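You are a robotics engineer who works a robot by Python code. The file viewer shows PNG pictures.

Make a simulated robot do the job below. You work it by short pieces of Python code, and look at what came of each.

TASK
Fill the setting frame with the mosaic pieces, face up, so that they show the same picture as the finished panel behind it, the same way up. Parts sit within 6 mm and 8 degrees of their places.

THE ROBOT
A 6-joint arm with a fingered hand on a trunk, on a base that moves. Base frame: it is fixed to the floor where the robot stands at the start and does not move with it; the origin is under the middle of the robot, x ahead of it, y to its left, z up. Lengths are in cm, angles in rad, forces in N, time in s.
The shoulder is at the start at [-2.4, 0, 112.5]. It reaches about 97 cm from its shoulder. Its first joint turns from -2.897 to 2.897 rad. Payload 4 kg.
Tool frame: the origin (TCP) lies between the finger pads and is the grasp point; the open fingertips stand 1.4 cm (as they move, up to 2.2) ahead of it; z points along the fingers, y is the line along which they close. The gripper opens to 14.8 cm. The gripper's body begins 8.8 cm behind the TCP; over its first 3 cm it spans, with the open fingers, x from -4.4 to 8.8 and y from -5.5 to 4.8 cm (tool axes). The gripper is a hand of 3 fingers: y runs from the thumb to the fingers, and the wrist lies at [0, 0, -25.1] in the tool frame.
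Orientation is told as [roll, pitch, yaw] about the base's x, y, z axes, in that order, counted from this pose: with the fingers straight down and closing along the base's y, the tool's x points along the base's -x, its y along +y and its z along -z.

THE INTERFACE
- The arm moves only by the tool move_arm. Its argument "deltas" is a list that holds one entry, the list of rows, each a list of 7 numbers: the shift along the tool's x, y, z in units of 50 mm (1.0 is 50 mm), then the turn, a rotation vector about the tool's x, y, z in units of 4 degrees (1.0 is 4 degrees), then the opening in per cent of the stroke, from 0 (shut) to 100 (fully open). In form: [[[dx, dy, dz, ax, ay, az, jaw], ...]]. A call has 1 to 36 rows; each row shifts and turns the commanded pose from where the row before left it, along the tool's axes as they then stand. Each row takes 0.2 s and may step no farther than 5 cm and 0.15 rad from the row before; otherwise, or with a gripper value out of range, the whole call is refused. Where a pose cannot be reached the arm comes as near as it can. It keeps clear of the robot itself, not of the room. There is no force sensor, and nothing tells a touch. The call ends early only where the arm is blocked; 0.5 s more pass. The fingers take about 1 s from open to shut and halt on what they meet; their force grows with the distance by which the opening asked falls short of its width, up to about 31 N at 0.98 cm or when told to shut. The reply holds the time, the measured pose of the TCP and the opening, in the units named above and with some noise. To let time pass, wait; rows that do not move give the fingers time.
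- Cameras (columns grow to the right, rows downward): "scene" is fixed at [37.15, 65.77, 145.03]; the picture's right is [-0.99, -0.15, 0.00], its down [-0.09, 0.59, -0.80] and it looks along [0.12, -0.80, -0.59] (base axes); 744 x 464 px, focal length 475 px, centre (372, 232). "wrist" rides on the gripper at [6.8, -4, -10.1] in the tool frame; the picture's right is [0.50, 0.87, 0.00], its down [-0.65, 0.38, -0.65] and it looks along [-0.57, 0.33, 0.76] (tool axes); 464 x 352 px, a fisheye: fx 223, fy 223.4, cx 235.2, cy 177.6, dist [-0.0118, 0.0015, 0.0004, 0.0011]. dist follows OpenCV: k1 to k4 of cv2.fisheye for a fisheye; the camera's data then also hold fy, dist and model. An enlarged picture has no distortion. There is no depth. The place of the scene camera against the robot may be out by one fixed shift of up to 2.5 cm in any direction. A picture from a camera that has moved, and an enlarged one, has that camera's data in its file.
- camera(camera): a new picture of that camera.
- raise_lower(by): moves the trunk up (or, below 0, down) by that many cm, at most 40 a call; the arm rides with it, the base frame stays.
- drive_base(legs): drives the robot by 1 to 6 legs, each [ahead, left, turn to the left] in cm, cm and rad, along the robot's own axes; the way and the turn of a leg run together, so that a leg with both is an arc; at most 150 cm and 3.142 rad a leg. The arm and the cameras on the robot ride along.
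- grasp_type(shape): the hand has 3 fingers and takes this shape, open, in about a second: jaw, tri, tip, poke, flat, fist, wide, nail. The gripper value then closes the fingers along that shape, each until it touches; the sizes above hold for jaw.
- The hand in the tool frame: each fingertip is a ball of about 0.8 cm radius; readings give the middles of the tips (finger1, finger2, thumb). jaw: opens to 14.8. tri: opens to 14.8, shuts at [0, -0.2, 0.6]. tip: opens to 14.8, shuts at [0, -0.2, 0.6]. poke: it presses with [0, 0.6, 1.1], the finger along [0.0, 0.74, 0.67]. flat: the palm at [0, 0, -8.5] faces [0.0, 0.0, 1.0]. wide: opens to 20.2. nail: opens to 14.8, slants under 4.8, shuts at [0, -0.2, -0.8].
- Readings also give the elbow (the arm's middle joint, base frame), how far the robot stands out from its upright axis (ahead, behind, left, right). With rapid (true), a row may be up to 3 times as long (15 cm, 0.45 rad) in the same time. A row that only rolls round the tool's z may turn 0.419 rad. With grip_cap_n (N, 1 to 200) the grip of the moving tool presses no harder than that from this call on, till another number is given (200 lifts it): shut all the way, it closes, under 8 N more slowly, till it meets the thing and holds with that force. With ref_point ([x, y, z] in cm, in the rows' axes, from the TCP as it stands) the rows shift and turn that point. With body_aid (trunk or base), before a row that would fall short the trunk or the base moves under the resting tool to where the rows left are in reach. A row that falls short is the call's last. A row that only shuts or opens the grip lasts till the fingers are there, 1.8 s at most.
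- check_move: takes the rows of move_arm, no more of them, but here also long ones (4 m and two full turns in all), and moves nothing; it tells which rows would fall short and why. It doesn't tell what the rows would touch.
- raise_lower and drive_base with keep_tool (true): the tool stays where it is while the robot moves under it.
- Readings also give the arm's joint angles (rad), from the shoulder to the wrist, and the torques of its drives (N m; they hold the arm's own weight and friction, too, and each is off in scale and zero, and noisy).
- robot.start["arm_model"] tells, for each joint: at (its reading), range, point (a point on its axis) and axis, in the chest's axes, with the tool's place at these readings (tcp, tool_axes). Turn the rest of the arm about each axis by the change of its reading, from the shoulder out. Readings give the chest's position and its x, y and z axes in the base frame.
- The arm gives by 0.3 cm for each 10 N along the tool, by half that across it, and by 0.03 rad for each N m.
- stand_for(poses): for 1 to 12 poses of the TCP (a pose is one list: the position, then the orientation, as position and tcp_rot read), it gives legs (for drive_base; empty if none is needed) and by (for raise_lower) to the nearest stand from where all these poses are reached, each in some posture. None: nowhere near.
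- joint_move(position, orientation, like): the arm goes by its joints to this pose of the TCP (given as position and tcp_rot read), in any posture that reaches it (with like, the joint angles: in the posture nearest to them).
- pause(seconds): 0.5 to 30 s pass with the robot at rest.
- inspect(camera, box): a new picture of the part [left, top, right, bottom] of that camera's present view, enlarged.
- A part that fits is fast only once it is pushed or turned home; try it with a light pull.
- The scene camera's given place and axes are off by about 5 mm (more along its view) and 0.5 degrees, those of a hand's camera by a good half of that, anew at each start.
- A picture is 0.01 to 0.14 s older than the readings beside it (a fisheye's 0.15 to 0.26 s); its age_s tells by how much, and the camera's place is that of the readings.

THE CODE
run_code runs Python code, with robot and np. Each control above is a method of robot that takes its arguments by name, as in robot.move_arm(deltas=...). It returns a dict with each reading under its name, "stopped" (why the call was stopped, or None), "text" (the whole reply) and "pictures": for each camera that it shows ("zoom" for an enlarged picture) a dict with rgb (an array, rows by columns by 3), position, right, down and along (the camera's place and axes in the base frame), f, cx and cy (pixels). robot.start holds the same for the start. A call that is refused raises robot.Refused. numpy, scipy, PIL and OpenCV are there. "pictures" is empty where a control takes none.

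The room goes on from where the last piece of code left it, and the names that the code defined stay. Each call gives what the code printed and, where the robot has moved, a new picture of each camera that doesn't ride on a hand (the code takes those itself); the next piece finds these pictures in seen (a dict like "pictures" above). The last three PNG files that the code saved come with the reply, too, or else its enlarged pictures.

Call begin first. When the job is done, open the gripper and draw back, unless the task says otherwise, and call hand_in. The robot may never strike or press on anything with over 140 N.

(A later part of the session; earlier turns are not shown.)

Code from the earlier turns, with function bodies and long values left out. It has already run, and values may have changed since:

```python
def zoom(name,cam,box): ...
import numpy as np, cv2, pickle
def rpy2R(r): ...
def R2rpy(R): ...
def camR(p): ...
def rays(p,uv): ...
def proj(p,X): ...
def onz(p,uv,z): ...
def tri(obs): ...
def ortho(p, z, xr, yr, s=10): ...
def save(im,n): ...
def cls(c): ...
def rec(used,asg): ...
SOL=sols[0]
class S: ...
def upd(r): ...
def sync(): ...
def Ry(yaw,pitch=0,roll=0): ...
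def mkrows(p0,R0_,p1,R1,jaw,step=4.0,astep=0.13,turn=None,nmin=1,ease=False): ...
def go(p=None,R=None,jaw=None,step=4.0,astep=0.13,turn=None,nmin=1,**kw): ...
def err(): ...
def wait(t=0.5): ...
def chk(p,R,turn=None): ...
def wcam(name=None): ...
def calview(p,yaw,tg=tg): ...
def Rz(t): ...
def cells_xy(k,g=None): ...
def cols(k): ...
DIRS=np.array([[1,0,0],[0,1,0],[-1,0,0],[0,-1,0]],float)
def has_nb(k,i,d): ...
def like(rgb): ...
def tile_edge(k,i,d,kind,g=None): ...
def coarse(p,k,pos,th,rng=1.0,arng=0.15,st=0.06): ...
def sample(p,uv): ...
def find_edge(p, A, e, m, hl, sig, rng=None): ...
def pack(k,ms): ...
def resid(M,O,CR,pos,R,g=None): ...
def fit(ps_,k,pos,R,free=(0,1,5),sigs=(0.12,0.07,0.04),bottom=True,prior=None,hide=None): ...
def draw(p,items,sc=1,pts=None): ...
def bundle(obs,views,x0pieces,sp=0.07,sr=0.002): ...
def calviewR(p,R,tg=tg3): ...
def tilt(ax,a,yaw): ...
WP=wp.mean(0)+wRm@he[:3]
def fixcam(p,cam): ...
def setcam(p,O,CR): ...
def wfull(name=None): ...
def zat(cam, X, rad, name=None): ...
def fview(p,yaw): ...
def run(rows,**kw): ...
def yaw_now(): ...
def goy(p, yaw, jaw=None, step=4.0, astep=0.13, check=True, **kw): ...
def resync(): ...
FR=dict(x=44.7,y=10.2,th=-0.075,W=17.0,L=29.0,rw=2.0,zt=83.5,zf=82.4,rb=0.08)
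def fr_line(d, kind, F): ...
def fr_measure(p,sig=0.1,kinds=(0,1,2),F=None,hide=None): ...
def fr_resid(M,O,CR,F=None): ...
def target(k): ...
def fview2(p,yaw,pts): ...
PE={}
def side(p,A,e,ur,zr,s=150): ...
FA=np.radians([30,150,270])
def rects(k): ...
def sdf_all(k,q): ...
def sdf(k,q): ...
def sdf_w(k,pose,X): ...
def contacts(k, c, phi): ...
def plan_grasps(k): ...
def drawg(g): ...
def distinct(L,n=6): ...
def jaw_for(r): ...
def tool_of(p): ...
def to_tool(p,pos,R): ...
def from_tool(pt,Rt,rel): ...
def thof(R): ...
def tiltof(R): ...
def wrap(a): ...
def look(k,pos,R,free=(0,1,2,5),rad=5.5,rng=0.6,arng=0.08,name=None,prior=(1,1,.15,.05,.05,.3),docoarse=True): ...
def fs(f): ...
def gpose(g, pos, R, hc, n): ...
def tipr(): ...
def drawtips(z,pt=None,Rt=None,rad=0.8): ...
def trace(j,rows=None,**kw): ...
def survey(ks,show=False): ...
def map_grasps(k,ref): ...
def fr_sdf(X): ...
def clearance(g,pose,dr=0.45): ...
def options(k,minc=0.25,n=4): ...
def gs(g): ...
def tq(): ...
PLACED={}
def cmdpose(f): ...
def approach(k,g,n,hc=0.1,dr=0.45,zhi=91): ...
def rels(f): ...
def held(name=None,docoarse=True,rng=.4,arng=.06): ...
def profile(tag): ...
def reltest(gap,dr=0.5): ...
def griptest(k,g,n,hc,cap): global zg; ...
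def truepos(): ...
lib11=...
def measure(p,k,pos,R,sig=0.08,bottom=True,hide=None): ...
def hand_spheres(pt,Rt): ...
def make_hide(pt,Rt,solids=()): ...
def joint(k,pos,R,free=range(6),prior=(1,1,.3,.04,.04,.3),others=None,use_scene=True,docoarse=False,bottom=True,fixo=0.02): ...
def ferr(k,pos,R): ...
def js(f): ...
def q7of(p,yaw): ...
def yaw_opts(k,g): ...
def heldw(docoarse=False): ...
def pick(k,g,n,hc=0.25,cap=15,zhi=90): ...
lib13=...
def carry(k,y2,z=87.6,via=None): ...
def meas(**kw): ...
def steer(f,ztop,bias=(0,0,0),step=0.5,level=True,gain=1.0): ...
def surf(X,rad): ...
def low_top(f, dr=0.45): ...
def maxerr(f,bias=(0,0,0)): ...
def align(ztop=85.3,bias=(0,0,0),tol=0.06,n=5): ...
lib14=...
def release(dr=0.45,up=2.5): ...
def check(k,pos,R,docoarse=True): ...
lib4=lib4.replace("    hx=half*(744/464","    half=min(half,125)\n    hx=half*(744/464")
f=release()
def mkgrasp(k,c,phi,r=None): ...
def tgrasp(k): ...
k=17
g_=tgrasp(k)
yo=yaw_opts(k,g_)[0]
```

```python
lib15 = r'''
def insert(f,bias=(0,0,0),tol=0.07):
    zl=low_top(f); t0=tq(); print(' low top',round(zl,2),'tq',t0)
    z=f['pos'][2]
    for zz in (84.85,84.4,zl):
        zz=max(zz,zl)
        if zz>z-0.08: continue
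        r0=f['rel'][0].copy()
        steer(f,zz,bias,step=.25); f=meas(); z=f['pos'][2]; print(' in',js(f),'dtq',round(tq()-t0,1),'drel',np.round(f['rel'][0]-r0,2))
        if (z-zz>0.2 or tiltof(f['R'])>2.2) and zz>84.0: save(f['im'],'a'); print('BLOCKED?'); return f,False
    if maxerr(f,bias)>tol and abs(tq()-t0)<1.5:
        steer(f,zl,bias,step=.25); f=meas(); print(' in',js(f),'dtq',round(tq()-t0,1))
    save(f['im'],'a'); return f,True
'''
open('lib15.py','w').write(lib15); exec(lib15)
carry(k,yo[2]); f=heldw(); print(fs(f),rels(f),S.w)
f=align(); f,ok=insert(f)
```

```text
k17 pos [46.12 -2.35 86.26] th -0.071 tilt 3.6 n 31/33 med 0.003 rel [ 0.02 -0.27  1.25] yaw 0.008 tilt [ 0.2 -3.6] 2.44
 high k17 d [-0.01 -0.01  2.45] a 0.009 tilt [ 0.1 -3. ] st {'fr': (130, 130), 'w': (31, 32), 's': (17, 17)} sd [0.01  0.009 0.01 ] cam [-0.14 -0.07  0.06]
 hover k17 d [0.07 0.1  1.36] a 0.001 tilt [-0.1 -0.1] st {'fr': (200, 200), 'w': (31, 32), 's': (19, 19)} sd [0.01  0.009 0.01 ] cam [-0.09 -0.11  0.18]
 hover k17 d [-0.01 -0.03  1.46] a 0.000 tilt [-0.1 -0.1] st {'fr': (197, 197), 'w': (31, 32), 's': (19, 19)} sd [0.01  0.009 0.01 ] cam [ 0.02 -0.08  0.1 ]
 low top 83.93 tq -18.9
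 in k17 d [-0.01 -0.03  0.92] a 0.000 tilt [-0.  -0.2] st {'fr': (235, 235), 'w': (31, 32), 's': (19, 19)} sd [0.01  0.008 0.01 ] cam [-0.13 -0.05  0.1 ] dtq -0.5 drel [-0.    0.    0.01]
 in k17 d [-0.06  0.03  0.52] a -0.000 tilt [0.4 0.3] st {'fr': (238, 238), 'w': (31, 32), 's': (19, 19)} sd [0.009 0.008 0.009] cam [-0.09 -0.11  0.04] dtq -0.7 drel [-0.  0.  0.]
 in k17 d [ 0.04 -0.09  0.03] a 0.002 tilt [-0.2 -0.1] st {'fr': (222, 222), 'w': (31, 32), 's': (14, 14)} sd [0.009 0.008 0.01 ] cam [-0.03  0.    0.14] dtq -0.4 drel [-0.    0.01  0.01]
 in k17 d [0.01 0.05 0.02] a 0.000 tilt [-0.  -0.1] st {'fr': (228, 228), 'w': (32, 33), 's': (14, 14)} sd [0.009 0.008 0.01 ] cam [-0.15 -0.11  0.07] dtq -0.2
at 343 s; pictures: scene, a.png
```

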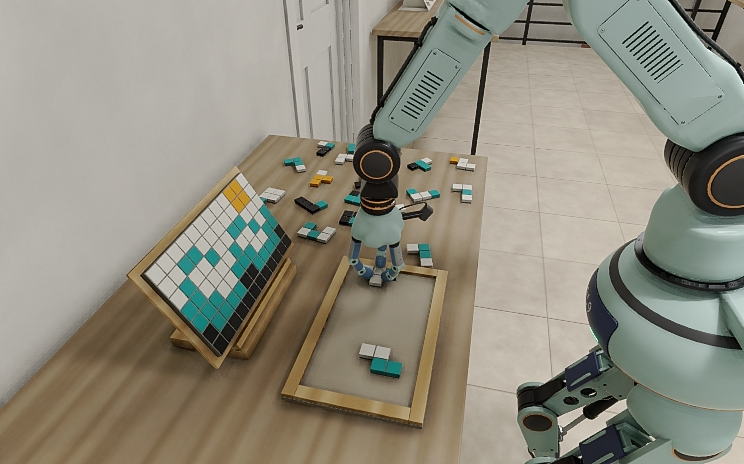

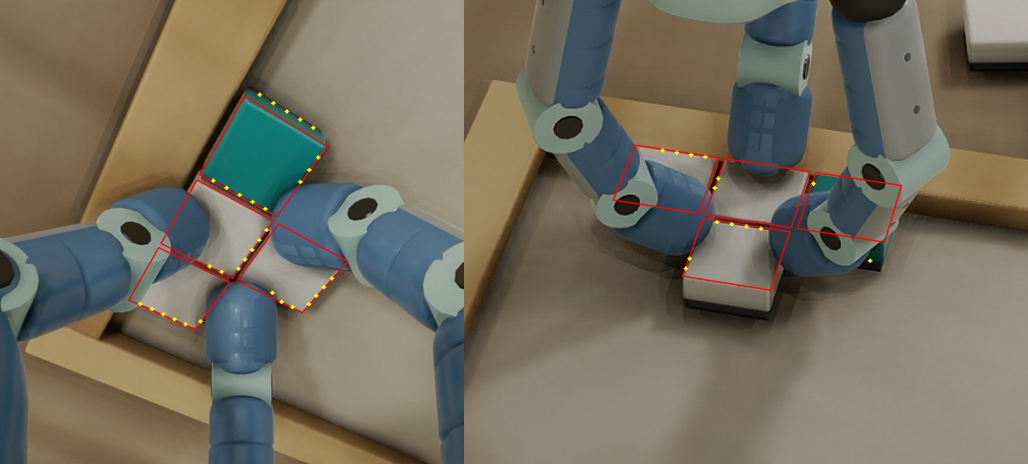

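```python
f=release(); print(rels(S.f))
lib11=lib11.replace("    O0=zs[0]['position'].copy(); C0=camR(zs[0]); free=list(free)","    for z in zs: z['position']=z['position']+WOFF\n    pt=pt+WOFF\n    O0=zs[0]['position'].copy(); C0=camR(zs[0]); free=list(free)"); exec(lib11)
WOFF=np.array([-.1,-.06,.07])
lib13=lib13.replace("pos,R=from_tool(*tool_of(p),S.rel)\n    f=joint(S.k,pos,R,**kw)","pos,R=from_tool(*tool_of(p),S.rel)\n    f=joint(S.k,pos+WOFF,R,**kw)"); exec(lib13)
k=13; g_=options(k)[0]; print(gs(g_),clearance(g_,PE[k]),yaw_opts(k,g_))
yo=yaw_opts(k,g_)[0]
ok=pick(k,g_,yo[0],hc=0.2); zat('scene',S.cp,6,'c')
```

```text
set k17 d [0.03 0.09 0.01] a -0.002 tilt [-0.3 -0.3] st {'fr': (186, 186), 'w': (39, 39), 's': (27, 27)} sd [0.006 0.007 0.008] cam [ 0.04 -0.04  0.1 ]
 flat k17 d [0.02 0.09 0.  ] a -0.003 tilt [0. 0.] st {'fr': (183, 183), 'w': (39, 39), 's': (27, 27)} sd [0.006 0.006 0.002] cam [ 0.01 -0.04  0.09]
rel [ 0.04 -0.29  1.21] yaw 0.006 tilt [ 0.4 -3.5]
FVF dev[-15   0  15] r2.30 cost1.9 2.411924684393732 [(-1, np.float64(-3.76), np.float64(-0.87), -7, 159), (1, np.float64(0.43), np.float64(-2.96), -127, 39)]
 hover k13 pos [ 38.13 -10.81  83.09] th -2.977 tilt 0.0 n 31/31 med 0.004 moved [-0.1  -0.04 -0.01]
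 down k13 pos [ 38.05 -10.79  83.08] th -2.977 tilt 0.0 n 36/36 med 0.004 off [ 0.04 -0.01 -0.06] -0.001 dtq 0.07
 open rel [-0.81 -1.28  0.86] yaw 0.785 tilt [-0.  -0.2]
 shut 2.23 (array([1.78, 1.8 , 1.81]), array([0.5 , 0.49, 0.64])) -15.68
   k13 pos [ 37.92 -10.65  82.88] th -2.969 tilt 0.7 n 22/23 med 0.001 rel [-0.99 -1.2   1.25] yaw 0.793 tilt [-0.4 -0.9]
 lift 2.28 (array([1.71, 1.8 , 1.6 ]), array([0.5 , 0.49, 0.52])) -16.66
   k13 pos [ 38.01 -10.61  82.81] th -2.968 tilt 0.4 n 16/17 med 0.002 rel [-0.96 -1.29  1.28] yaw 0.795 tilt [-0.5 -0.4]
 lift 2.27 (array([1.71, 1.8 , 1.73]), array([0.5 , 0.49, 0.47])) -17.64
   k13 pos [ 38.11 -10.58  83.67] th -2.970 tilt 0.1 n 16/17 med 0.001 rel [-0.96 -1.33  1.29] yaw 0.792 tilt [-0.1 -0.3]
 rest 2.27 k13 pos [ 38.12 -10.59  83.68] th -2.970 tilt 0.0 n 17/18 med 0.001 rel [-0.95 -1.33  1.28] yaw 0.792 tilt [-0.1 -0.2]
at 365 s; pictures: scene, b.png, a.png, c.png
```

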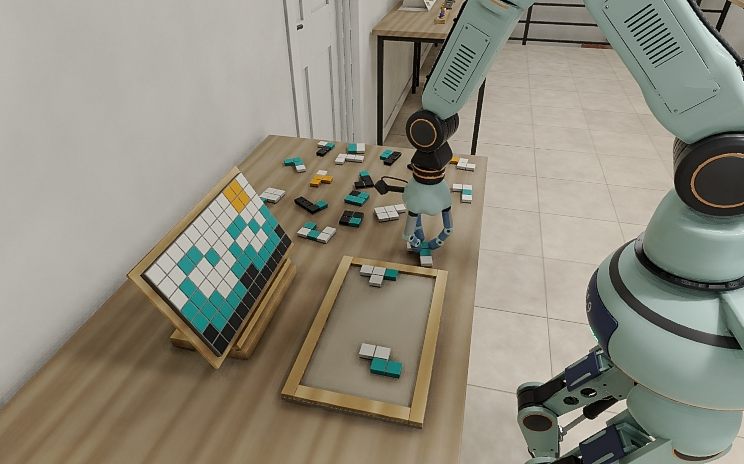

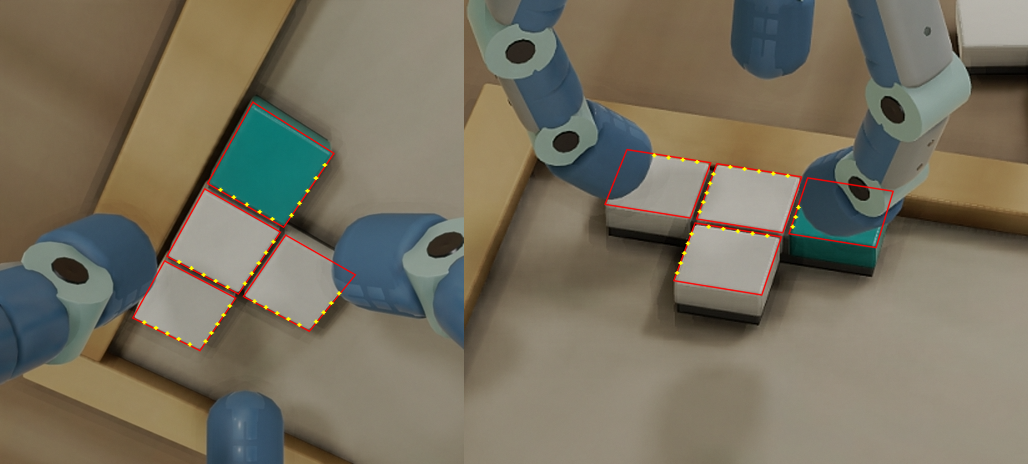

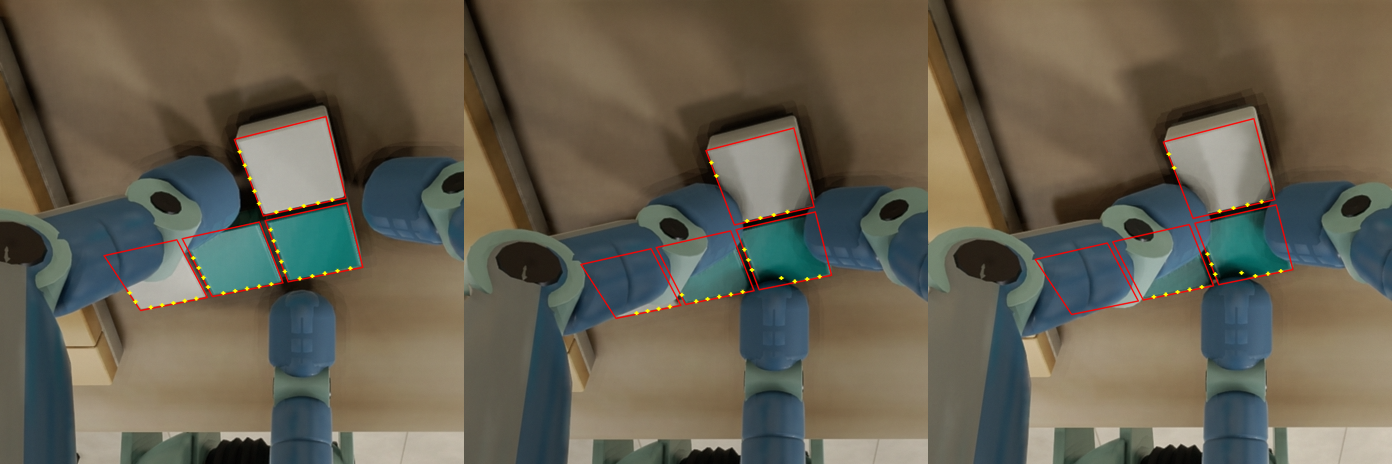

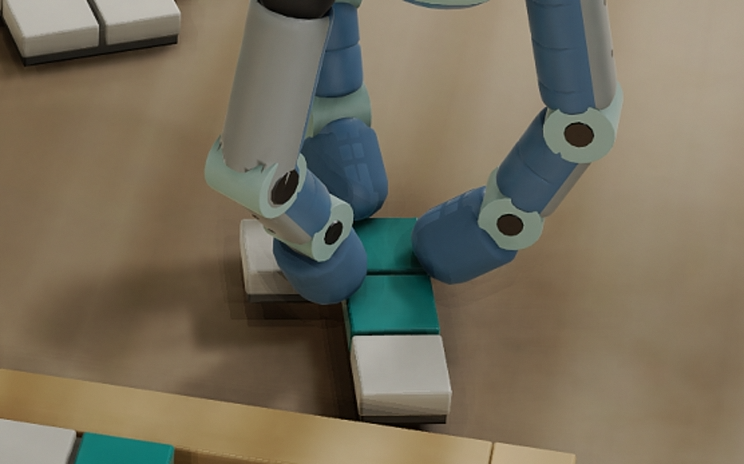

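```python
lib16 = r'''
def bpts(k):
    cx=cells_xy(k); P=[]
    for i in range(len(cx)):
        for d in range(4):
            if not has_nb(k,i,d):
                for u in (-1.0,0,1.0): P.append(cx[i]+DIRS[d][:2]*1.12+DIRS[(d+1)%4][:2]*u)
    return np.array(P)
def gaps(k,pos,R,future=False):
    X=pos[:2]+bpts(k)@R[:2,:2].T; q=(X-[FR['x'],FR['y']])@Rz(FR['th'])[:2,:2]
    out={'rail':np.minimum(FR['W']/2-np.abs(q[:,0]),FR['L']/2-np.abs(q[:,1]))}
    for j in SOL:
        if j==k or np.linalg.norm(target(j)-target(k))>11: continue
        if j in PLACED: out[j]=sdf_w(j,PLACED[j],X)
        elif future: out[j]=sdf_w(j,(target(j),Rz(FR['th'])),X)+0.05
    return out
def pose_of(k,b): return target(k)+Rz(FR['th'])@[b[0],b[1],0],Rz(FR['th']+b[2])
def mingaps(k,pos,R): return {j:round(float(v.min()),2) for j,v in gaps(k,pos,R).items() if v.min()<.6}
def bestbias(k):
    from scipy.optimize import minimize
    def c(x):
        G=gaps(k,*pose_of(k,(x[0],x[1],x[2]/3)),future=True)
        return np.log(sum(np.exp(-np.clip(v,-.3,3)/0.035).sum() for v in G.values()))+(x@x)*8
    x=minimize(c,np.zeros(3),method='Nelder-Mead',options=dict(initial_simplex=np.vstack([np.zeros(3),np.eye(3)*.04]),xatol=.002,fatol=.001)).x
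    b=np.array([x[0],x[1],x[2]/3]); print(' bias',np.round(b,3),mingaps(k,*pose_of(k,b))); return b
def vis(k,g,n):
    p,yw=gpose(g,*PE[k],0.5,n); Rt=Ry(yw); old=S.tips; r=g['r'].mean()-.55
    S.tips=np.array([[r*np.cos(a),r*np.sin(a),.5] for a in FA]); h=make_hide(p,Rt); S.tips=old
    O=p+Rt@WP; pos,R=PE[k]; c=0
    for i in range(len(cells_xy(k))):
        for d in range(4):
            A0,e,nn=tile_edge(k,i,d,0)
            for u in (-.7,0,.7):
                A=pos+R@(A0+e*u)
                if (R@nn)@(A-O)>0 and not h(A+[0,0,.08],O): c+=1 if cols(k)[i]!='K' or not has_nb(k,i,d) else .5
    return c
def yaw_best(k,g):
    L=[o+(vis(k,g,o[0]),) for o in yaw_opts(k,g)]
    return sorted(L,key=lambda o:(abs(o[4]-95)<40)*4+abs(o[2]-o[1])/2-o[5])
def place(k,y2,via=None,rel=True):
    b=bestbias(k); S.b=b
    carry(k,y2,via=via); f=heldw(); print(' carried',fs(f),rels(f),S.w)
    f=align(bias=b)
    if maxerr(f,b)>0.1: print('NOT ALIGNED'); return f
    f,ok=insert(f,b); print(' gaps',mingaps(k,f['pos'],f['R']))
    if ok and rel:
        f=release(); print(' gaps',mingaps(k,f['pos'],f['R']))
    return f
'''
open('lib16.py','w').write(lib16); exec(lib16)
f=place(k,yo[2])
```

```text
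bias [-0.003  0.055  0.006] {17: 0.12}
 carried k13 pos [45.8   4.91 86.38] th -0.088 tilt 0.8 n 23/25 med 0.002 rel [-0.84 -1.41  1.15] yaw 0.783 tilt [0.7 0.1] 2.27
 high k13 d [-0.21  0.15  2.37] a -0.004 tilt [ 0.2 -0.8] st {'fr': (106, 106), 'pl': (40, 42), 'w': (23, 25), 's': (13, 15)} sd [0.015 0.026 0.025] cam [ 0.01  0.12 -0.13]
 hover k13 d [-0.02 -0.05  1.5 ] a 0.009 tilt [0.1 0.4] st {'fr': (166, 166), 'pl': (52, 52), 'w': (23, 25), 's': (10, 11)} sd [0.019 0.029 0.032] cam [ 0.03  0.09 -0.09]
 hover k13 d [-0.02  0.07  1.37] a 0.003 tilt [-0.2 -0.1] st {'fr': (167, 167), 'pl': (52, 52), 'w': (23, 25), 's': (10, 11)} sd [0.019 0.029 0.032] cam [ 0.01  0.12 -0.12]
 low top 83.93 tq -19.15
 in k13 d [0.04 0.1  0.99] a 0.012 tilt [-0.2 -0.1] st {'fr': (164, 164), 'pl': (51, 51), 'w': (23, 25), 's': (11, 12)} sd [0.018 0.029 0.031] cam [-0.08  0.13 -0.08] dtq -0.8 drel [-0.  0.  0.]
 in k13 d [0.   0.08 0.47] a 0.004 tilt [ 0.3 -0.2] st {'fr': (158, 158), 'pl': (50, 50), 'w': (23, 25), 's': (10, 11)} sd [0.02  0.029 0.032] cam [ 0.05  0.09 -0.06] dtq -0.6 drel [-0.   -0.    0.01]
 in k13 d [-0.04  0.01  0.11] a 0.005 tilt [-0.3  0. ] st {'fr': (152, 152), 'pl': (50, 50), 'w': (23, 25), 's': (8, 9)} sd [0.017 0.028 0.027] cam [-0.03 -0.05 -0.02] dtq -0.4 drel [ 0. -0. -0.]
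 gaps {17: 0.07}
 set k13 d [-0.09 -0.1  -0.02] a 0.008 tilt [0.1 0. ] st {'fr': (95, 95), 'pl': (40, 40), 'w': (25, 25), 's': (15, 15)} sd [0.013 0.033 0.032] cam [-0.03  0.08  0.11]
 flat k13 d [-0.09 -0.1   0.  ] a 0.008 tilt [0. 0.] st {'fr': (95, 95), 'pl': (40, 40), 'w': (25, 25), 's': (15, 15)} sd [0.01  0.01  0.003] cam [-0.01  0.07  0.12]
  moved 17 [ 0.02 -0.04  0.  ]
 gaps {17: 0.02}
at 383 s; pictures: scene, a.png, b.png
```

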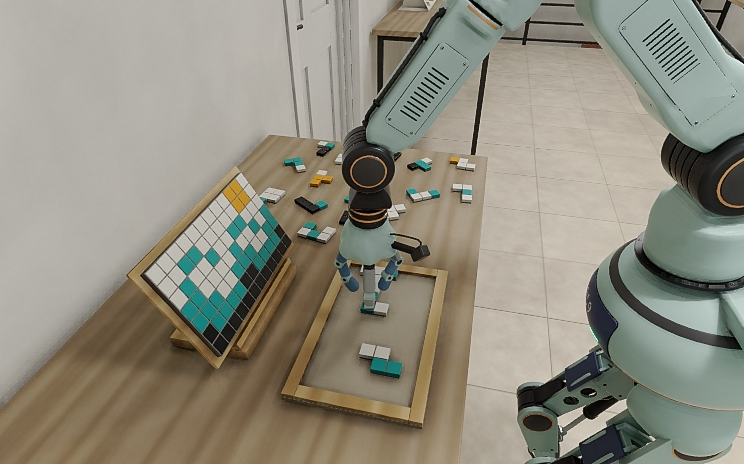

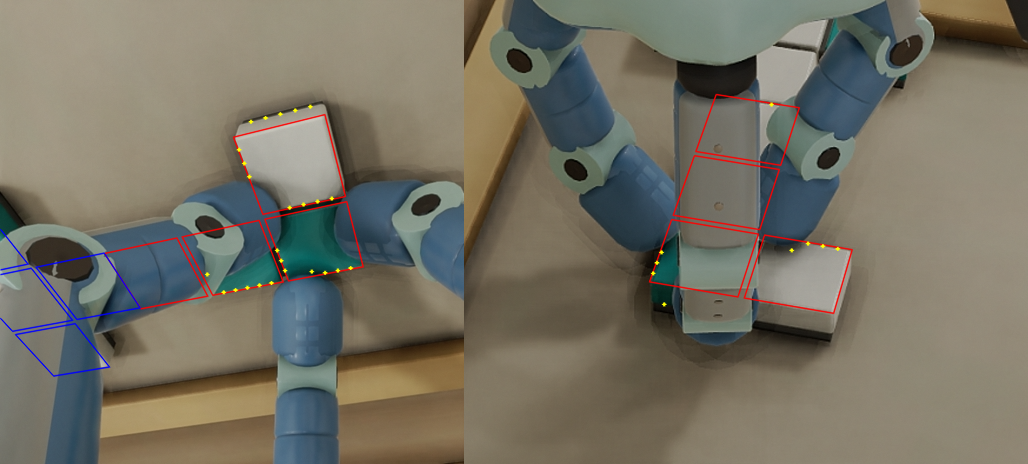

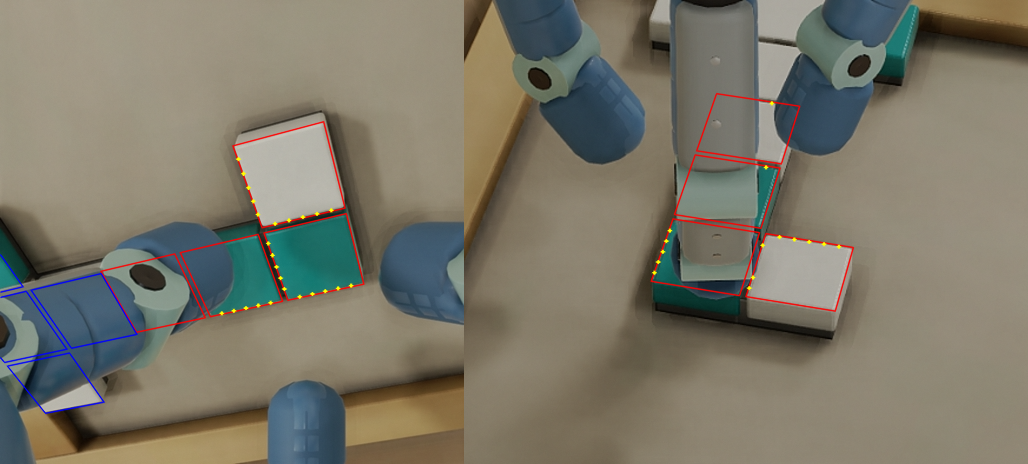

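```python
lib17 = r'''
def press_spot(k,rhos=(1.5,1.9,2.3)):
    best=None; g=np.arange(-2,2.01,.1); X,Y,PH=np.meshgrid(g,g,np.radians(np.arange(0,120,5)),indexing='ij')
    c=np.stack([X.ravel(),Y.ravel()],1); a=PH.ravel()[:,None]+np.radians([0,120,240]); u=np.stack([np.cos(a),np.sin(a)],-1)
    for rho in rhos:
        m=-sdf(k,c[:,None]+u*rho).max(1); sc=np.minimum(m,.8)-0.15*np.linalg.norm(c,axis=1)+0.05*rho; i=sc.argmax()
        if best is None or sc[i]>best[0]: best=(sc[i],dict(k=k,c=c[i],phi=PH.ravel()[i],r=np.full(3,rho-.45),m=m[i]))
    return best[1]
def touch_down(z0,dt=1.2,zmin=None,st=0.11):
    go(np.r_[S.cp[:2],z0+0.35],step=.5); wait(.5); t0=tq()
    while True:
        go(S.cp-[0,0,st]); wait(.5)
        if tq()-t0>dt or S.cp[2]<(zmin or z0-.35): break
    print(' touch z',round(S.cp[2],2),'dtq',round(tq()-t0,1)); return t0
def over(k,z=87.0):
    g=press_spot(k); y0=yaw_now(); c=[gpose(g,*PLACED[k],0,n) for n in range(-5,5)]
    c=[a for a in c if abs(q7of(*a))<2.7]
    p,yw=min(c,key=lambda a:abs(a[1]-y0)+2*(abs(np.degrees(wrap(a[1]+np.radians(209)))-95)<40))
    if S.cp[2]<z-.2: go(np.r_[S.cp[:2],z],step=1)
    goy(np.r_[p[:2]-WOFF[:2],z],yw,jaw=jaw_for(g['r'][0]),step=2.5); wait(.7); S.k=k; return g
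def nudge(k,b=None,tol=0.05,n=4):
    b=bestbias(k) if b is None else np.array(b); g=over(k); t0=touch_down(85.42)
    pos,R=PLACED[k]
    for i in range(n+1):
        f=joint(k,pos,R,free=(0,1,5),bottom=False); pos,R=f['pos'],f['R']; print(' drag',js(f),'dtq',round(tq()-t0,1))
        if maxerr(f,b)<tol or i==n: break
        steer(f,83.9,b,step=.15,level=False)
    save(f['im'],'a')
    go(S.cp+[0,0,.6],step=.3); go(S.cp+[0,0,2],step=1); go(jaw=45); wait(.5)
    f=check(k,pos,R,docoarse=False); print(' gaps',mingaps(k,f['pos'],f['R'])); return f
'''
open('lib17.py','w').write(lib17); exec(lib17)
print(press_spot(13)); f=nudge(13)
```

```text
{'k': 13, 'c': array([-0.1,  1.1]), 'phi': np.float64(0.7853981633974483), 'r': array([1.05, 1.05, 1.05]), 'm': np.float64(0.759339828220176)}
 bias [-0.003  0.037  0.005] {17: 0.15}
 touch z 85.33 dtq 1.9
 drag k13 d [-0.07 -0.07  0.  ] a 0.009 tilt [0. 0.] st {'fr': (167, 167), 'pl': (66, 66), 'w': (10, 10), 's': (4, 4)} sd [0.021 0.018 0.009] cam [ 0.04 -0.08  0.01] dtq 1.9
 drag k13 d [-0.07 -0.07  0.  ] a 0.011 tilt [0. 0.] st {'fr': (174, 174), 'pl': (70, 70), 'w': (10, 10), 's': (3, 3)} sd [0.024 0.018 0.01 ] cam [ 0.09 -0.04 -0.04] dtq 1.7
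 drag k13 d [-0.06 -0.06  0.  ] a 0.009 tilt [0. 0.] st {'fr': (173, 173), 'pl': (68, 68), 'w': (10, 10), 's': (3, 3)} sd [0.022 0.018 0.009] cam [ 0.1  -0.07 -0.04] dtq 1.9
 drag k13 d [-0.09 -0.06  0.  ] a 0.015 tilt [0. 0.] st {'fr': (176, 176), 'pl': (67, 67), 'w': (11, 11), 's': (2, 2)} sd [0.035 0.017 0.011] cam [ 0.08 -0.04 -0.04] dtq 0.8
 drag k13 d [-0.07 -0.06  0.  ] a 0.012 tilt [0. 0.] st {'fr': (169, 169), 'pl': (69, 69), 'w': (12, 12), 's': (3, 3)} sd [0.021 0.015 0.006] cam [-0.    0.09 -0.09] dtq 0.8
 set k13 d [-0.07 -0.08 -0.  ] a 0.010 tilt [-0. -0.] st {'fr': (142, 142), 'pl': (61, 61), 'w': (40, 40), 's': (40, 40)} sd [0.006 0.014 0.014] cam [ 0.06  0.04 -0.03]
 flat k13 d [-0.07 -0.08  0.  ] a 0.010 tilt [0. 0.] st {'fr': (142, 142), 'pl': (61, 61), 'w': (40, 40), 's': (40, 40)} sd [0.004 0.006 0.002] cam [ 0.06  0.04 -0.03]
  moved 17 [-0.01 -0.05  0.  ]
 gaps {17: 0.08}
at 399 s; pictures: scene, a.png, b.png
```

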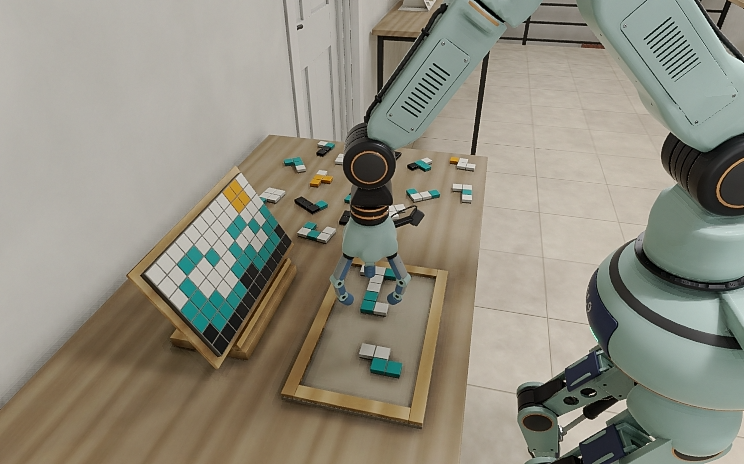

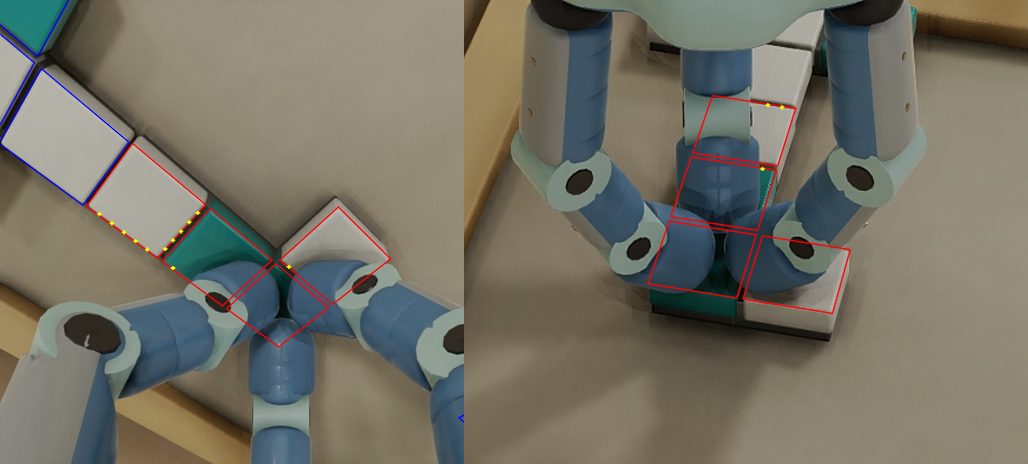

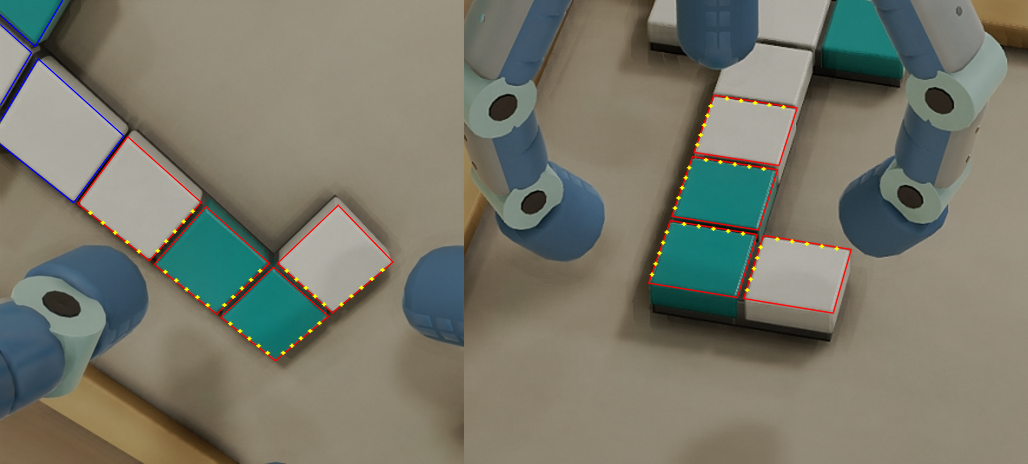

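```python
lib18 = r'''
def psurvey(ks=None,update=True,show=True):
    hide0=make_hide(S.pos,S.R,[(j,*v) for j,v in PLACED.items()]); out=[]
    for k in (ks or list(PLACED)):
        z=zat('scene',target(k),5.5); pos,R=PLACED[k]
        f=fit(z,k,np.r_[pos[:2],83.9],Rz(thof(R)),bottom=False,hide=hide0,sigs=(.07,.04))
        if f is None or f['nin']<12: print(k,'not seen'); continue
        d,a=ferr(k,f['pos'],f['R']); mv=f['pos']-pos
        out.append('%d:(%.2f %.2f %.3f)%s%s'%(k,d[0],d[1],a,'' if np.abs(mv).max()<.04 else ' mv%s'%np.round(mv[:2],2),'' if f['nin']>.85*f['n'] else ' n%d/%d'%(f['nin'],f['n'])))
        if update: PLACED[k]=(f['pos'],f['R'])
    if show: print(' '.join(out))
def fview(name='c'):
    z=zat('scene',(FR['x'],FR['y'],83.9),15); s=28
    us=np.arange(11,-11,-1/s); vs=np.arange(17,-17,-1/s)
    X=np.array([FR['x'],FR['y'],83.9])+us[:,None,None]*Rz(FR['th'])[:,0]+vs[None,:,None]*Rz(FR['th'])[:,1]
    uv=proj(z,X).astype(np.float32); im=cv2.remap(z['rgb'],uv[...,0],uv[...,1],cv2.INTER_CUBIC); save(im,name); return im
def goto_pick(k,gi=0,g=None,yi=0,z=90):
    g=g or options(k)[gi]; Y=yaw_best(k,g); yo=Y[yi]; print('piece',k,gs(g),'clear',round(clearance(g,PE[k]),1),[tuple(float(a) for a in y) for y in Y])
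    p,yw=gpose(g,*PE[k],0,yo[0])
    if S.cp[2]<z-.1: go(np.r_[S.cp[:2],z],step=2)
    goy(np.r_[p[:2],z],yw,jaw=jaw_for(g['r'].max()+.45),step=3.5); wait(.5); return g,yo
'''
open('lib18.py','w').write(lib18); exec(lib18)
k=19; g_,yo=goto_pick(k); psurvey(); fview()
ok=pick(k,g_,yo[0],hc=0.15)
```

```text
piece 19 FVF dev[-15   0  15] r2.30 cost1.9 clear 3.0 [(0.0, -1.85, -0.34, 103.0, -171.0, 21.0), (-1.0, -3.94, -2.44, -17.0, 69.0, 18.0)]
18:(0.00 -0.04 -0.005) 17:(0.04 0.02 0.006) 13:(-0.08 -0.07 0.009)
 hover k19 pos [ 29.61 -36.72  83.03] th -1.586 tilt 0.0 n 38/38 med 0.003 moved [-0.02 -0.11 -0.06]
 down k19 pos [ 29.65 -36.64  83.02] th -1.585 tilt 0.0 n 42/42 med 0.002 off [-0.03  0.02  0.02] -0.0 dtq -0.37
 open rel [ 1.53 -0.13  0.73] yaw 0.261 tilt [-0.1  0. ]
 shut 2.44 (array([1.97, 1.59, 1.49]), array([0.54, 0.47, 0.29])) -16.13
   k19 pos [ 29.76 -36.64  83.13] th -1.587 tilt 0.4 n 35/35 med 0.003 rel [ 1.64 -0.03  0.96] yaw 0.258 tilt [ 0.3 -0.5]
 lift 2.38 (array([1.96, 1.59, 1.54]), array([0.48, 0.47, 0.29])) -18.76
   k19 pos [ 29.6  -36.59  83.22] th -1.597 tilt 2.0 n 31/31 med 0.002 rel [ 1.66 -0.08  0.94] yaw 0.251 tilt [ 0.9 -1.8]
 lift 2.34 (array([1.89, 1.65, 1.54]), array([0.47, 0.43, 0.29])) -19.7
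   k19 pos [ 29.67 -36.43  83.8 ] th -1.603 tilt 2.8 n 34/35 med 0.002 rel [ 1.63 -0.09  0.99] yaw 0.244 tilt [ 1.  -2.5]
 rest 2.34 k19 pos [ 29.67 -36.43  83.79] th -1.603 tilt 2.8 n 35/36 med 0.002 rel [ 1.63 -0.09  0.99] yaw 0.244 tilt [ 1.  -2.5]
at 417 s; pictures: scene, c.png, a.png
```

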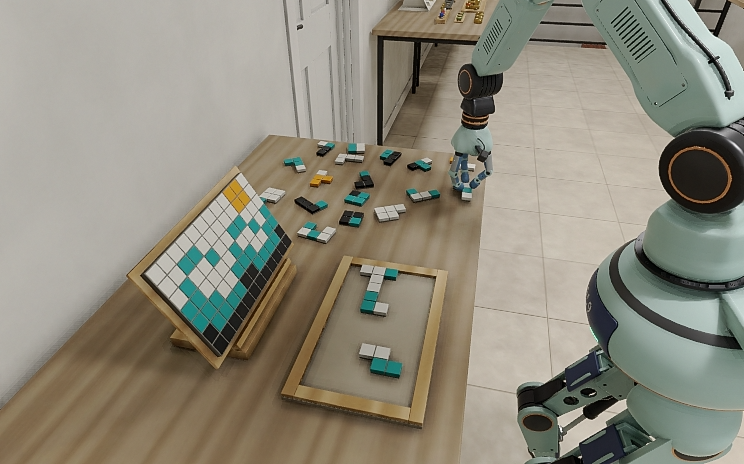

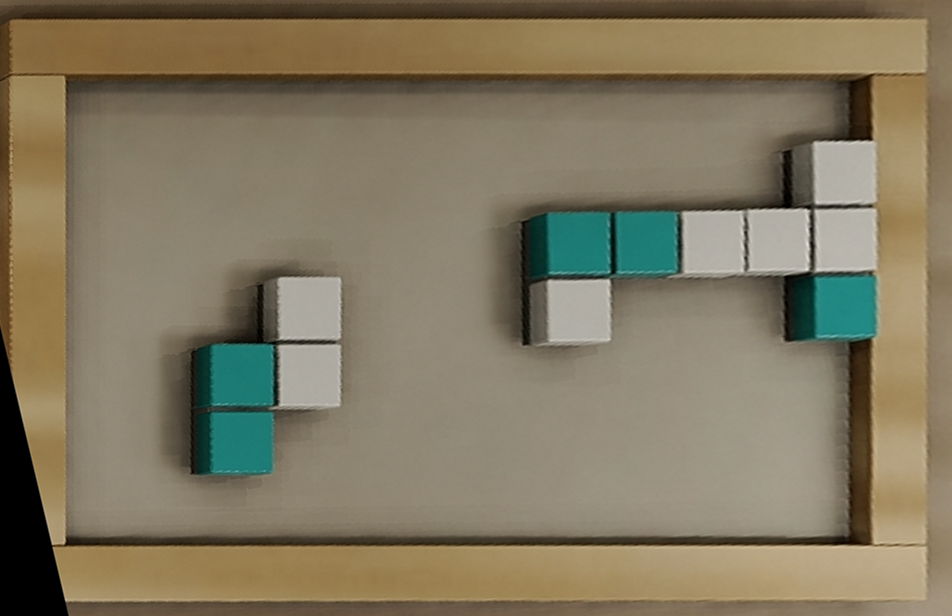

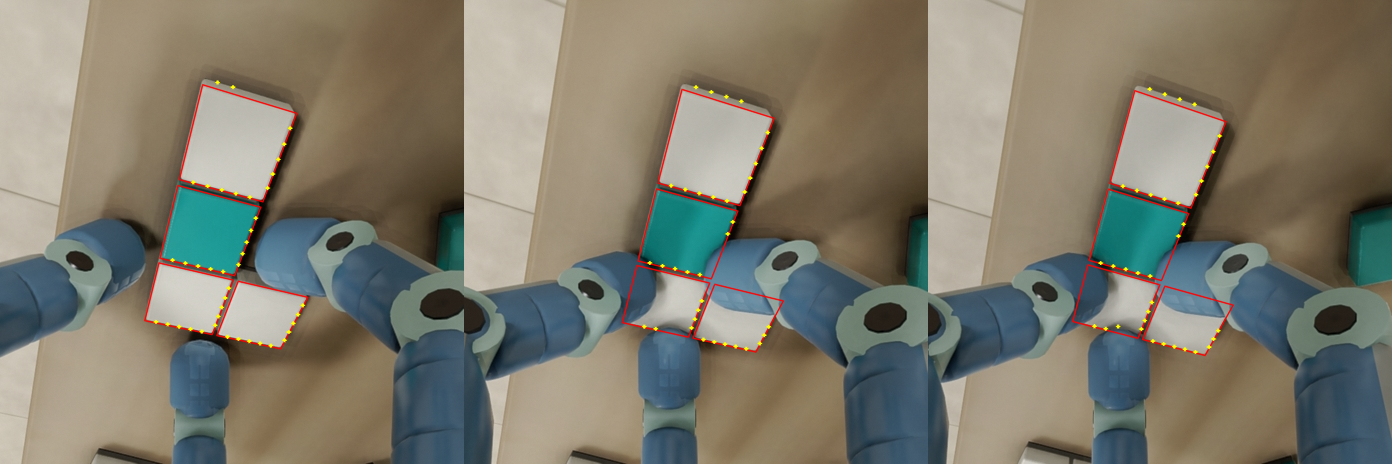

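```python
lib13=lib13.replace("return max(max(z),83.93)","return max(max(z),83.85)"); exec(lib13)
f=place(k,yo[2],rel=False)
if f['pos'][2]<84.6:
    go(jaw=0,grip_cap_n=4); wait(1); f=meas(); print(js(f),rels(f),S.w,tipr(),tq())
    f=release(); print(mingaps(k,f['pos'],f['R']))
```

```text
bias [-0.023  0.002  0.003] {'rail': 0.15, 18: 0.13}
 carried k19 pos [50.42 16.6  86.55] th -0.100 tilt 3.1 n 28/28 med 0.002 rel [ 1.66 -0.1   1.01] yaw 0.233 tilt [ 0.9 -2.9] 2.33
 high k19 d [-0.13  0.1   2.62] a -0.021 tilt [-0.4 -2.5] st {'fr': (67, 67), 'pl': (80, 80), 'w': (28, 28), 's': (31, 31)} sd [0.008 0.011 0.014] cam [ 0.04  0.05 -0.09]
 hover k19 d [-0.02 -0.06  1.44] a 0.002 tilt [-0.5  0.4] st {'fr': (87, 87), 'pl': (100, 100), 'w': (27, 27), 's': (25, 25)} sd [0.009 0.013 0.016] cam [ 0.02  0.04 -0.04]
 hover k19 d [-0.04 -0.03  1.36] a 0.001 tilt [ 0.2 -0.1] st {'fr': (80, 82), 'pl': (101, 101), 'w': (27, 27), 's': (27, 27)} sd [0.009 0.013 0.016] cam [ 0.01 -0.04  0.03]
 low top 84.24 tq -22.17
 in k19 d [-0.07  0.05  0.97] a 0.002 tilt [ 0.1 -0.1] st {'fr': (85, 85), 'pl': (101, 101), 'w': (28, 28), 's': (26, 26)} sd [0.009 0.013 0.016] cam [ 0.11  0.07 -0.05] dtq 0.1 drel [-0.    0.01  0.01]
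 in k19 d [0.02 0.01 0.49] a 0.009 tilt [ 0.2 -0. ] st {'fr': (74, 74), 'pl': (100, 100), 'w': (28, 28), 's': (24, 24)} sd [0.009 0.013 0.016] cam [ 0.05 -0.02 -0.  ] dtq -0.1 drel [ 0.01 -0.   -0.01]
 in k19 d [0.03 0.02 0.37] a 0.001 tilt [ 0.2 -0.1] st {'fr': (71, 71), 'pl': (99, 99), 'w': (28, 28), 's': (22, 22)} sd [0.009 0.013 0.016] cam [ 0.05  0.04 -0.14] dtq -0.2 drel [-0.    0.    0.01]
 gaps {'rail': 0.1, 18: 0.19}
k19 d [ 0.07 -0.15  0.17] a 0.004 tilt [-0.1 -4. ] st {'fr': (76, 76), 'pl': (99, 99), 'w': (37, 37), 's': (29, 29)} sd [0.008 0.013 0.016] cam [ 0.02  0.04 -0.15] rel [ 1.55 -0.24  1.25] yaw 0.235 tilt [ 1.3 -6. ] 2.39 (array([1.78, 1.63, 1.64]), array([0.42, 0.56, 0.39])) -22.27
 set k19 d [ 0.09 -0.12  0.01] a 0.003 tilt [-0.1  0.1] st {'fr': (108, 108), 'pl': (93, 93), 'w': (36, 36), 's': (30, 30)} sd [0.007 0.015 0.019] cam [-0.01  0.02 -0.06]
 flat k19 d [ 0.1  -0.13  0.  ] a 0.002 tilt [0. 0.] st {'fr': (101, 101), 'pl': (93, 93), 'w': (36, 36), 's': (30, 30)} sd [0.005 0.006 0.002] cam [-0.02  0.01 -0.06]
{'rail': 0.03, 18: 0.26}
at 441 s; pictures: scene, a.png, b.png
```

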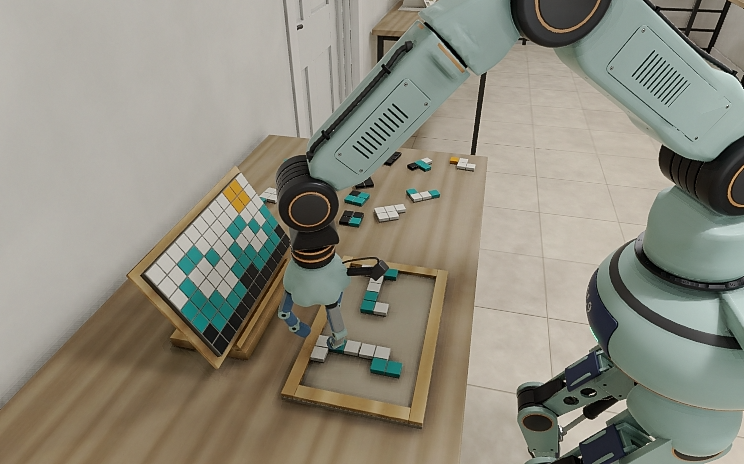

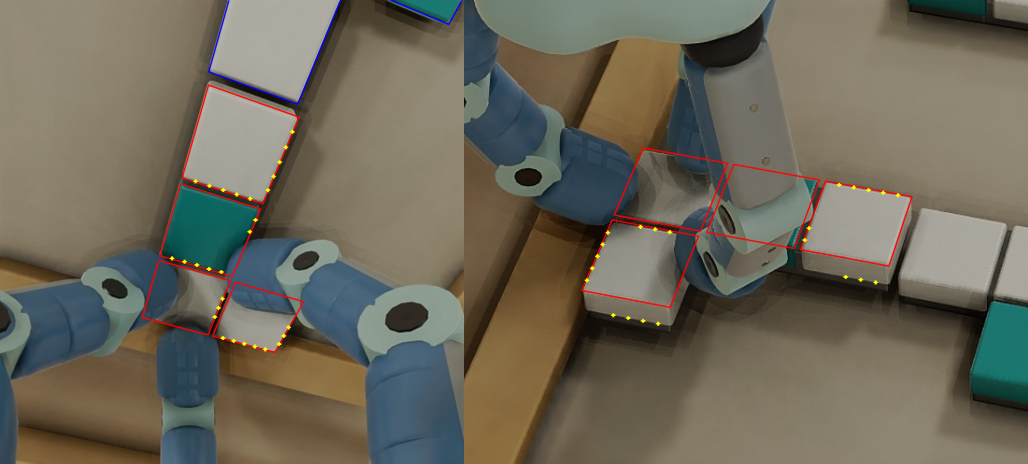

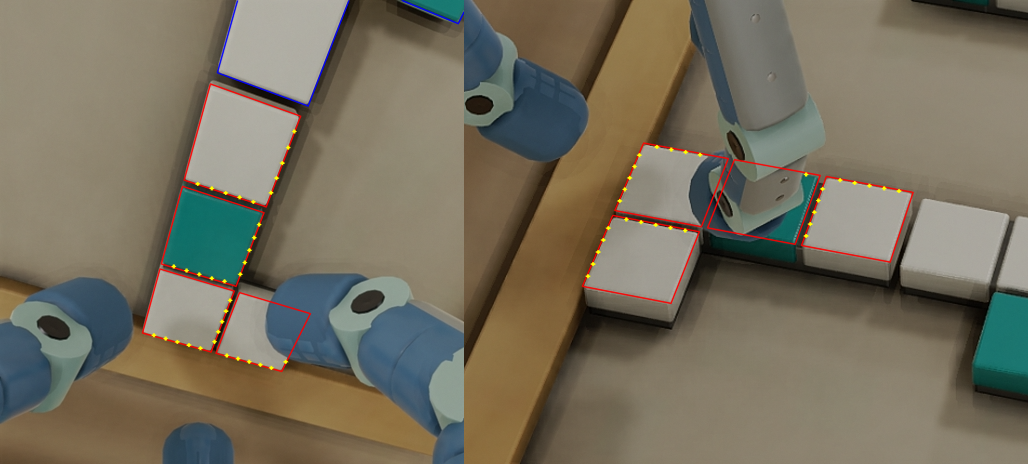

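```python
k=15; g_,yo=goto_pick(k); psurvey()
if pick(k,g_,yo[0],hc=0.2): f=place(k,yo[2])
```

```text
piece 15 FVF dev[-15   0  15] r2.30 cost1.9 clear 2.5 [(0.0, -0.28, 0.71, -167.0, -111.0, 21.0), (-1.0, -2.37, -1.39, 73.0, 129.0, 22.0), (-2.0, -4.47, -3.48, -47.0, 9.0, 18.0)]
18:(0.00 -0.04 -0.005) 17:(0.04 0.02 0.006) 13:(-0.08 -0.07 0.009) 19:(0.09 -0.12 0.002)
 hover k15 pos [ 39.82 -33.69  83.18] th -1.062 tilt 0.0 n 38/38 med 0.002 moved [ 0.08 -0.01  0.08]
 down k15 pos [ 39.88 -33.71  83.19] th -1.064 tilt 0.0 n 43/43 med 0.004 off [-0.02  0.13 -0.02] 0.003 dtq 0.15
 corr off [-0.02  0.03 -0.01]
 open rel [ 0.87 -1.26  0.81] yaw -0.781 tilt [0.1 0. ]
 shut 2.65 (array([1.85, 1.85, 1.71]), array([0.39, 0.41, 0.39])) -18.89
   k15 pos [ 39.88 -33.64  83.02] th -1.057 tilt 0.6 n 29/29 med 0.003 rel [ 0.82 -1.29  1.03] yaw -0.775 tilt [-0.  -0.7]
 lift 2.49 (array([1.72, 1.83, 1.73]), array([0.39, 0.44, 0.47])) -21.0
   k15 pos [ 39.67 -33.58  83.18] th -1.080 tilt 0.5 n 28/28 med 0.002 rel [ 0.89 -1.38  1.06] yaw -0.796 tilt [-0.   0.4]
 lift 2.42 (array([1.75, 1.83, 1.73]), array([0.48, 0.44, 0.47])) -21.18
   k15 pos [ 39.86 -33.69  83.92] th -1.079 tilt 0.6 n 27/27 med 0.003 rel [ 0.89 -1.37  1.07] yaw -0.796 tilt [-0.   0.7]
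 rest 2.42 k15 pos [ 39.86 -33.69  83.92] th -1.079 tilt 0.6 n 28/28 med 0.002 rel [ 0.89 -1.37  1.07] yaw -0.796 tilt [-0.   0.7]
 bias [ 0.003 -0.08  -0.004] {18: 0.18, 13: 0.15, 19: 0.11}
 carried k15 pos [45.27 12.07 86.37] th -0.082 tilt 0.6 n 31/33 med 0.008 rel [ 0.89 -1.38  1.09] yaw -0.794 tilt [0.1 0.6] 2.37
 high k15 d [-0.03 -0.07  2.48] a -0.002 tilt [ 0.1 -0.4] st {'fr': (138, 138), 'pl': (120, 120), 'w': (25, 26), 's': (21, 22)} sd [0.013 0.011 0.012] cam [ 0.08 -0.04  0.01]
 hover k15 d [-0.    0.02  1.44] a 0.002 tilt [ 0.2 -0.2] st {'fr': (168, 168), 'pl': (154, 154), 'w': (28, 29), 's': (21, 21)} sd [0.011 0.011 0.011] cam [ 0.16 -0.07  0.02]
 hover k15 d [ 0.02 -0.11  1.33] a -0.007 tilt [0.2 0.3] st {'fr': (166, 166), 'pl': (170, 170), 'w': (28, 29), 's': (21, 22)} sd [0.01  0.01  0.011] cam [ 0.07  0.04 -0.05]
 low top 84.38 tq -19.64
 in k15 d [-0.03 -0.1   0.94] a -0.005 tilt [ 0.  -0.4] st {'fr': (155, 155), 'pl': (171, 171), 'w': (28, 29), 's': (18, 18)} sd [0.01  0.011 0.011] cam [ 0.07  0.03 -0.16] dtq -0.1 drel [-0.   -0.01  0.  ]
 in k15 d [ 0.05 -0.01  0.52] a -0.005 tilt [0.1 0.1] st {'fr': (152, 152), 'pl': (185, 185), 'w': (28, 29), 's': (19, 19)} sd [0.009 0.011 0.011] cam [ 0.02 -0.07 -0.03] dtq 0.2 drel [ 0. -0.  0.]
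 gaps {18: 0.11, 13: 0.22, 19: 0.04}
 set k15 d [ 0.21 -0.07  0.  ] a -0.004 tilt [0.2 0. ] st {'fr': (123, 123), 'pl': (196, 196), 'w': (34, 34), 's': (26, 26)} sd [0.007 0.016 0.016] cam [ 0.1  -0.02 -0.03]
 flat k15 d [ 0.21 -0.08  0.  ] a -0.004 tilt [0. 0.] st {'fr': (126, 126), 'pl': (195, 196), 'w': (34, 34), 's': (26, 26)} sd [0.006 0.007 0.002] cam [ 0.11 -0.04 -0.04]
 gaps {18: 0.18, 13: 0.16, 19: 0.14}
at 474 s; pictures: scene, a.png, b.png
```

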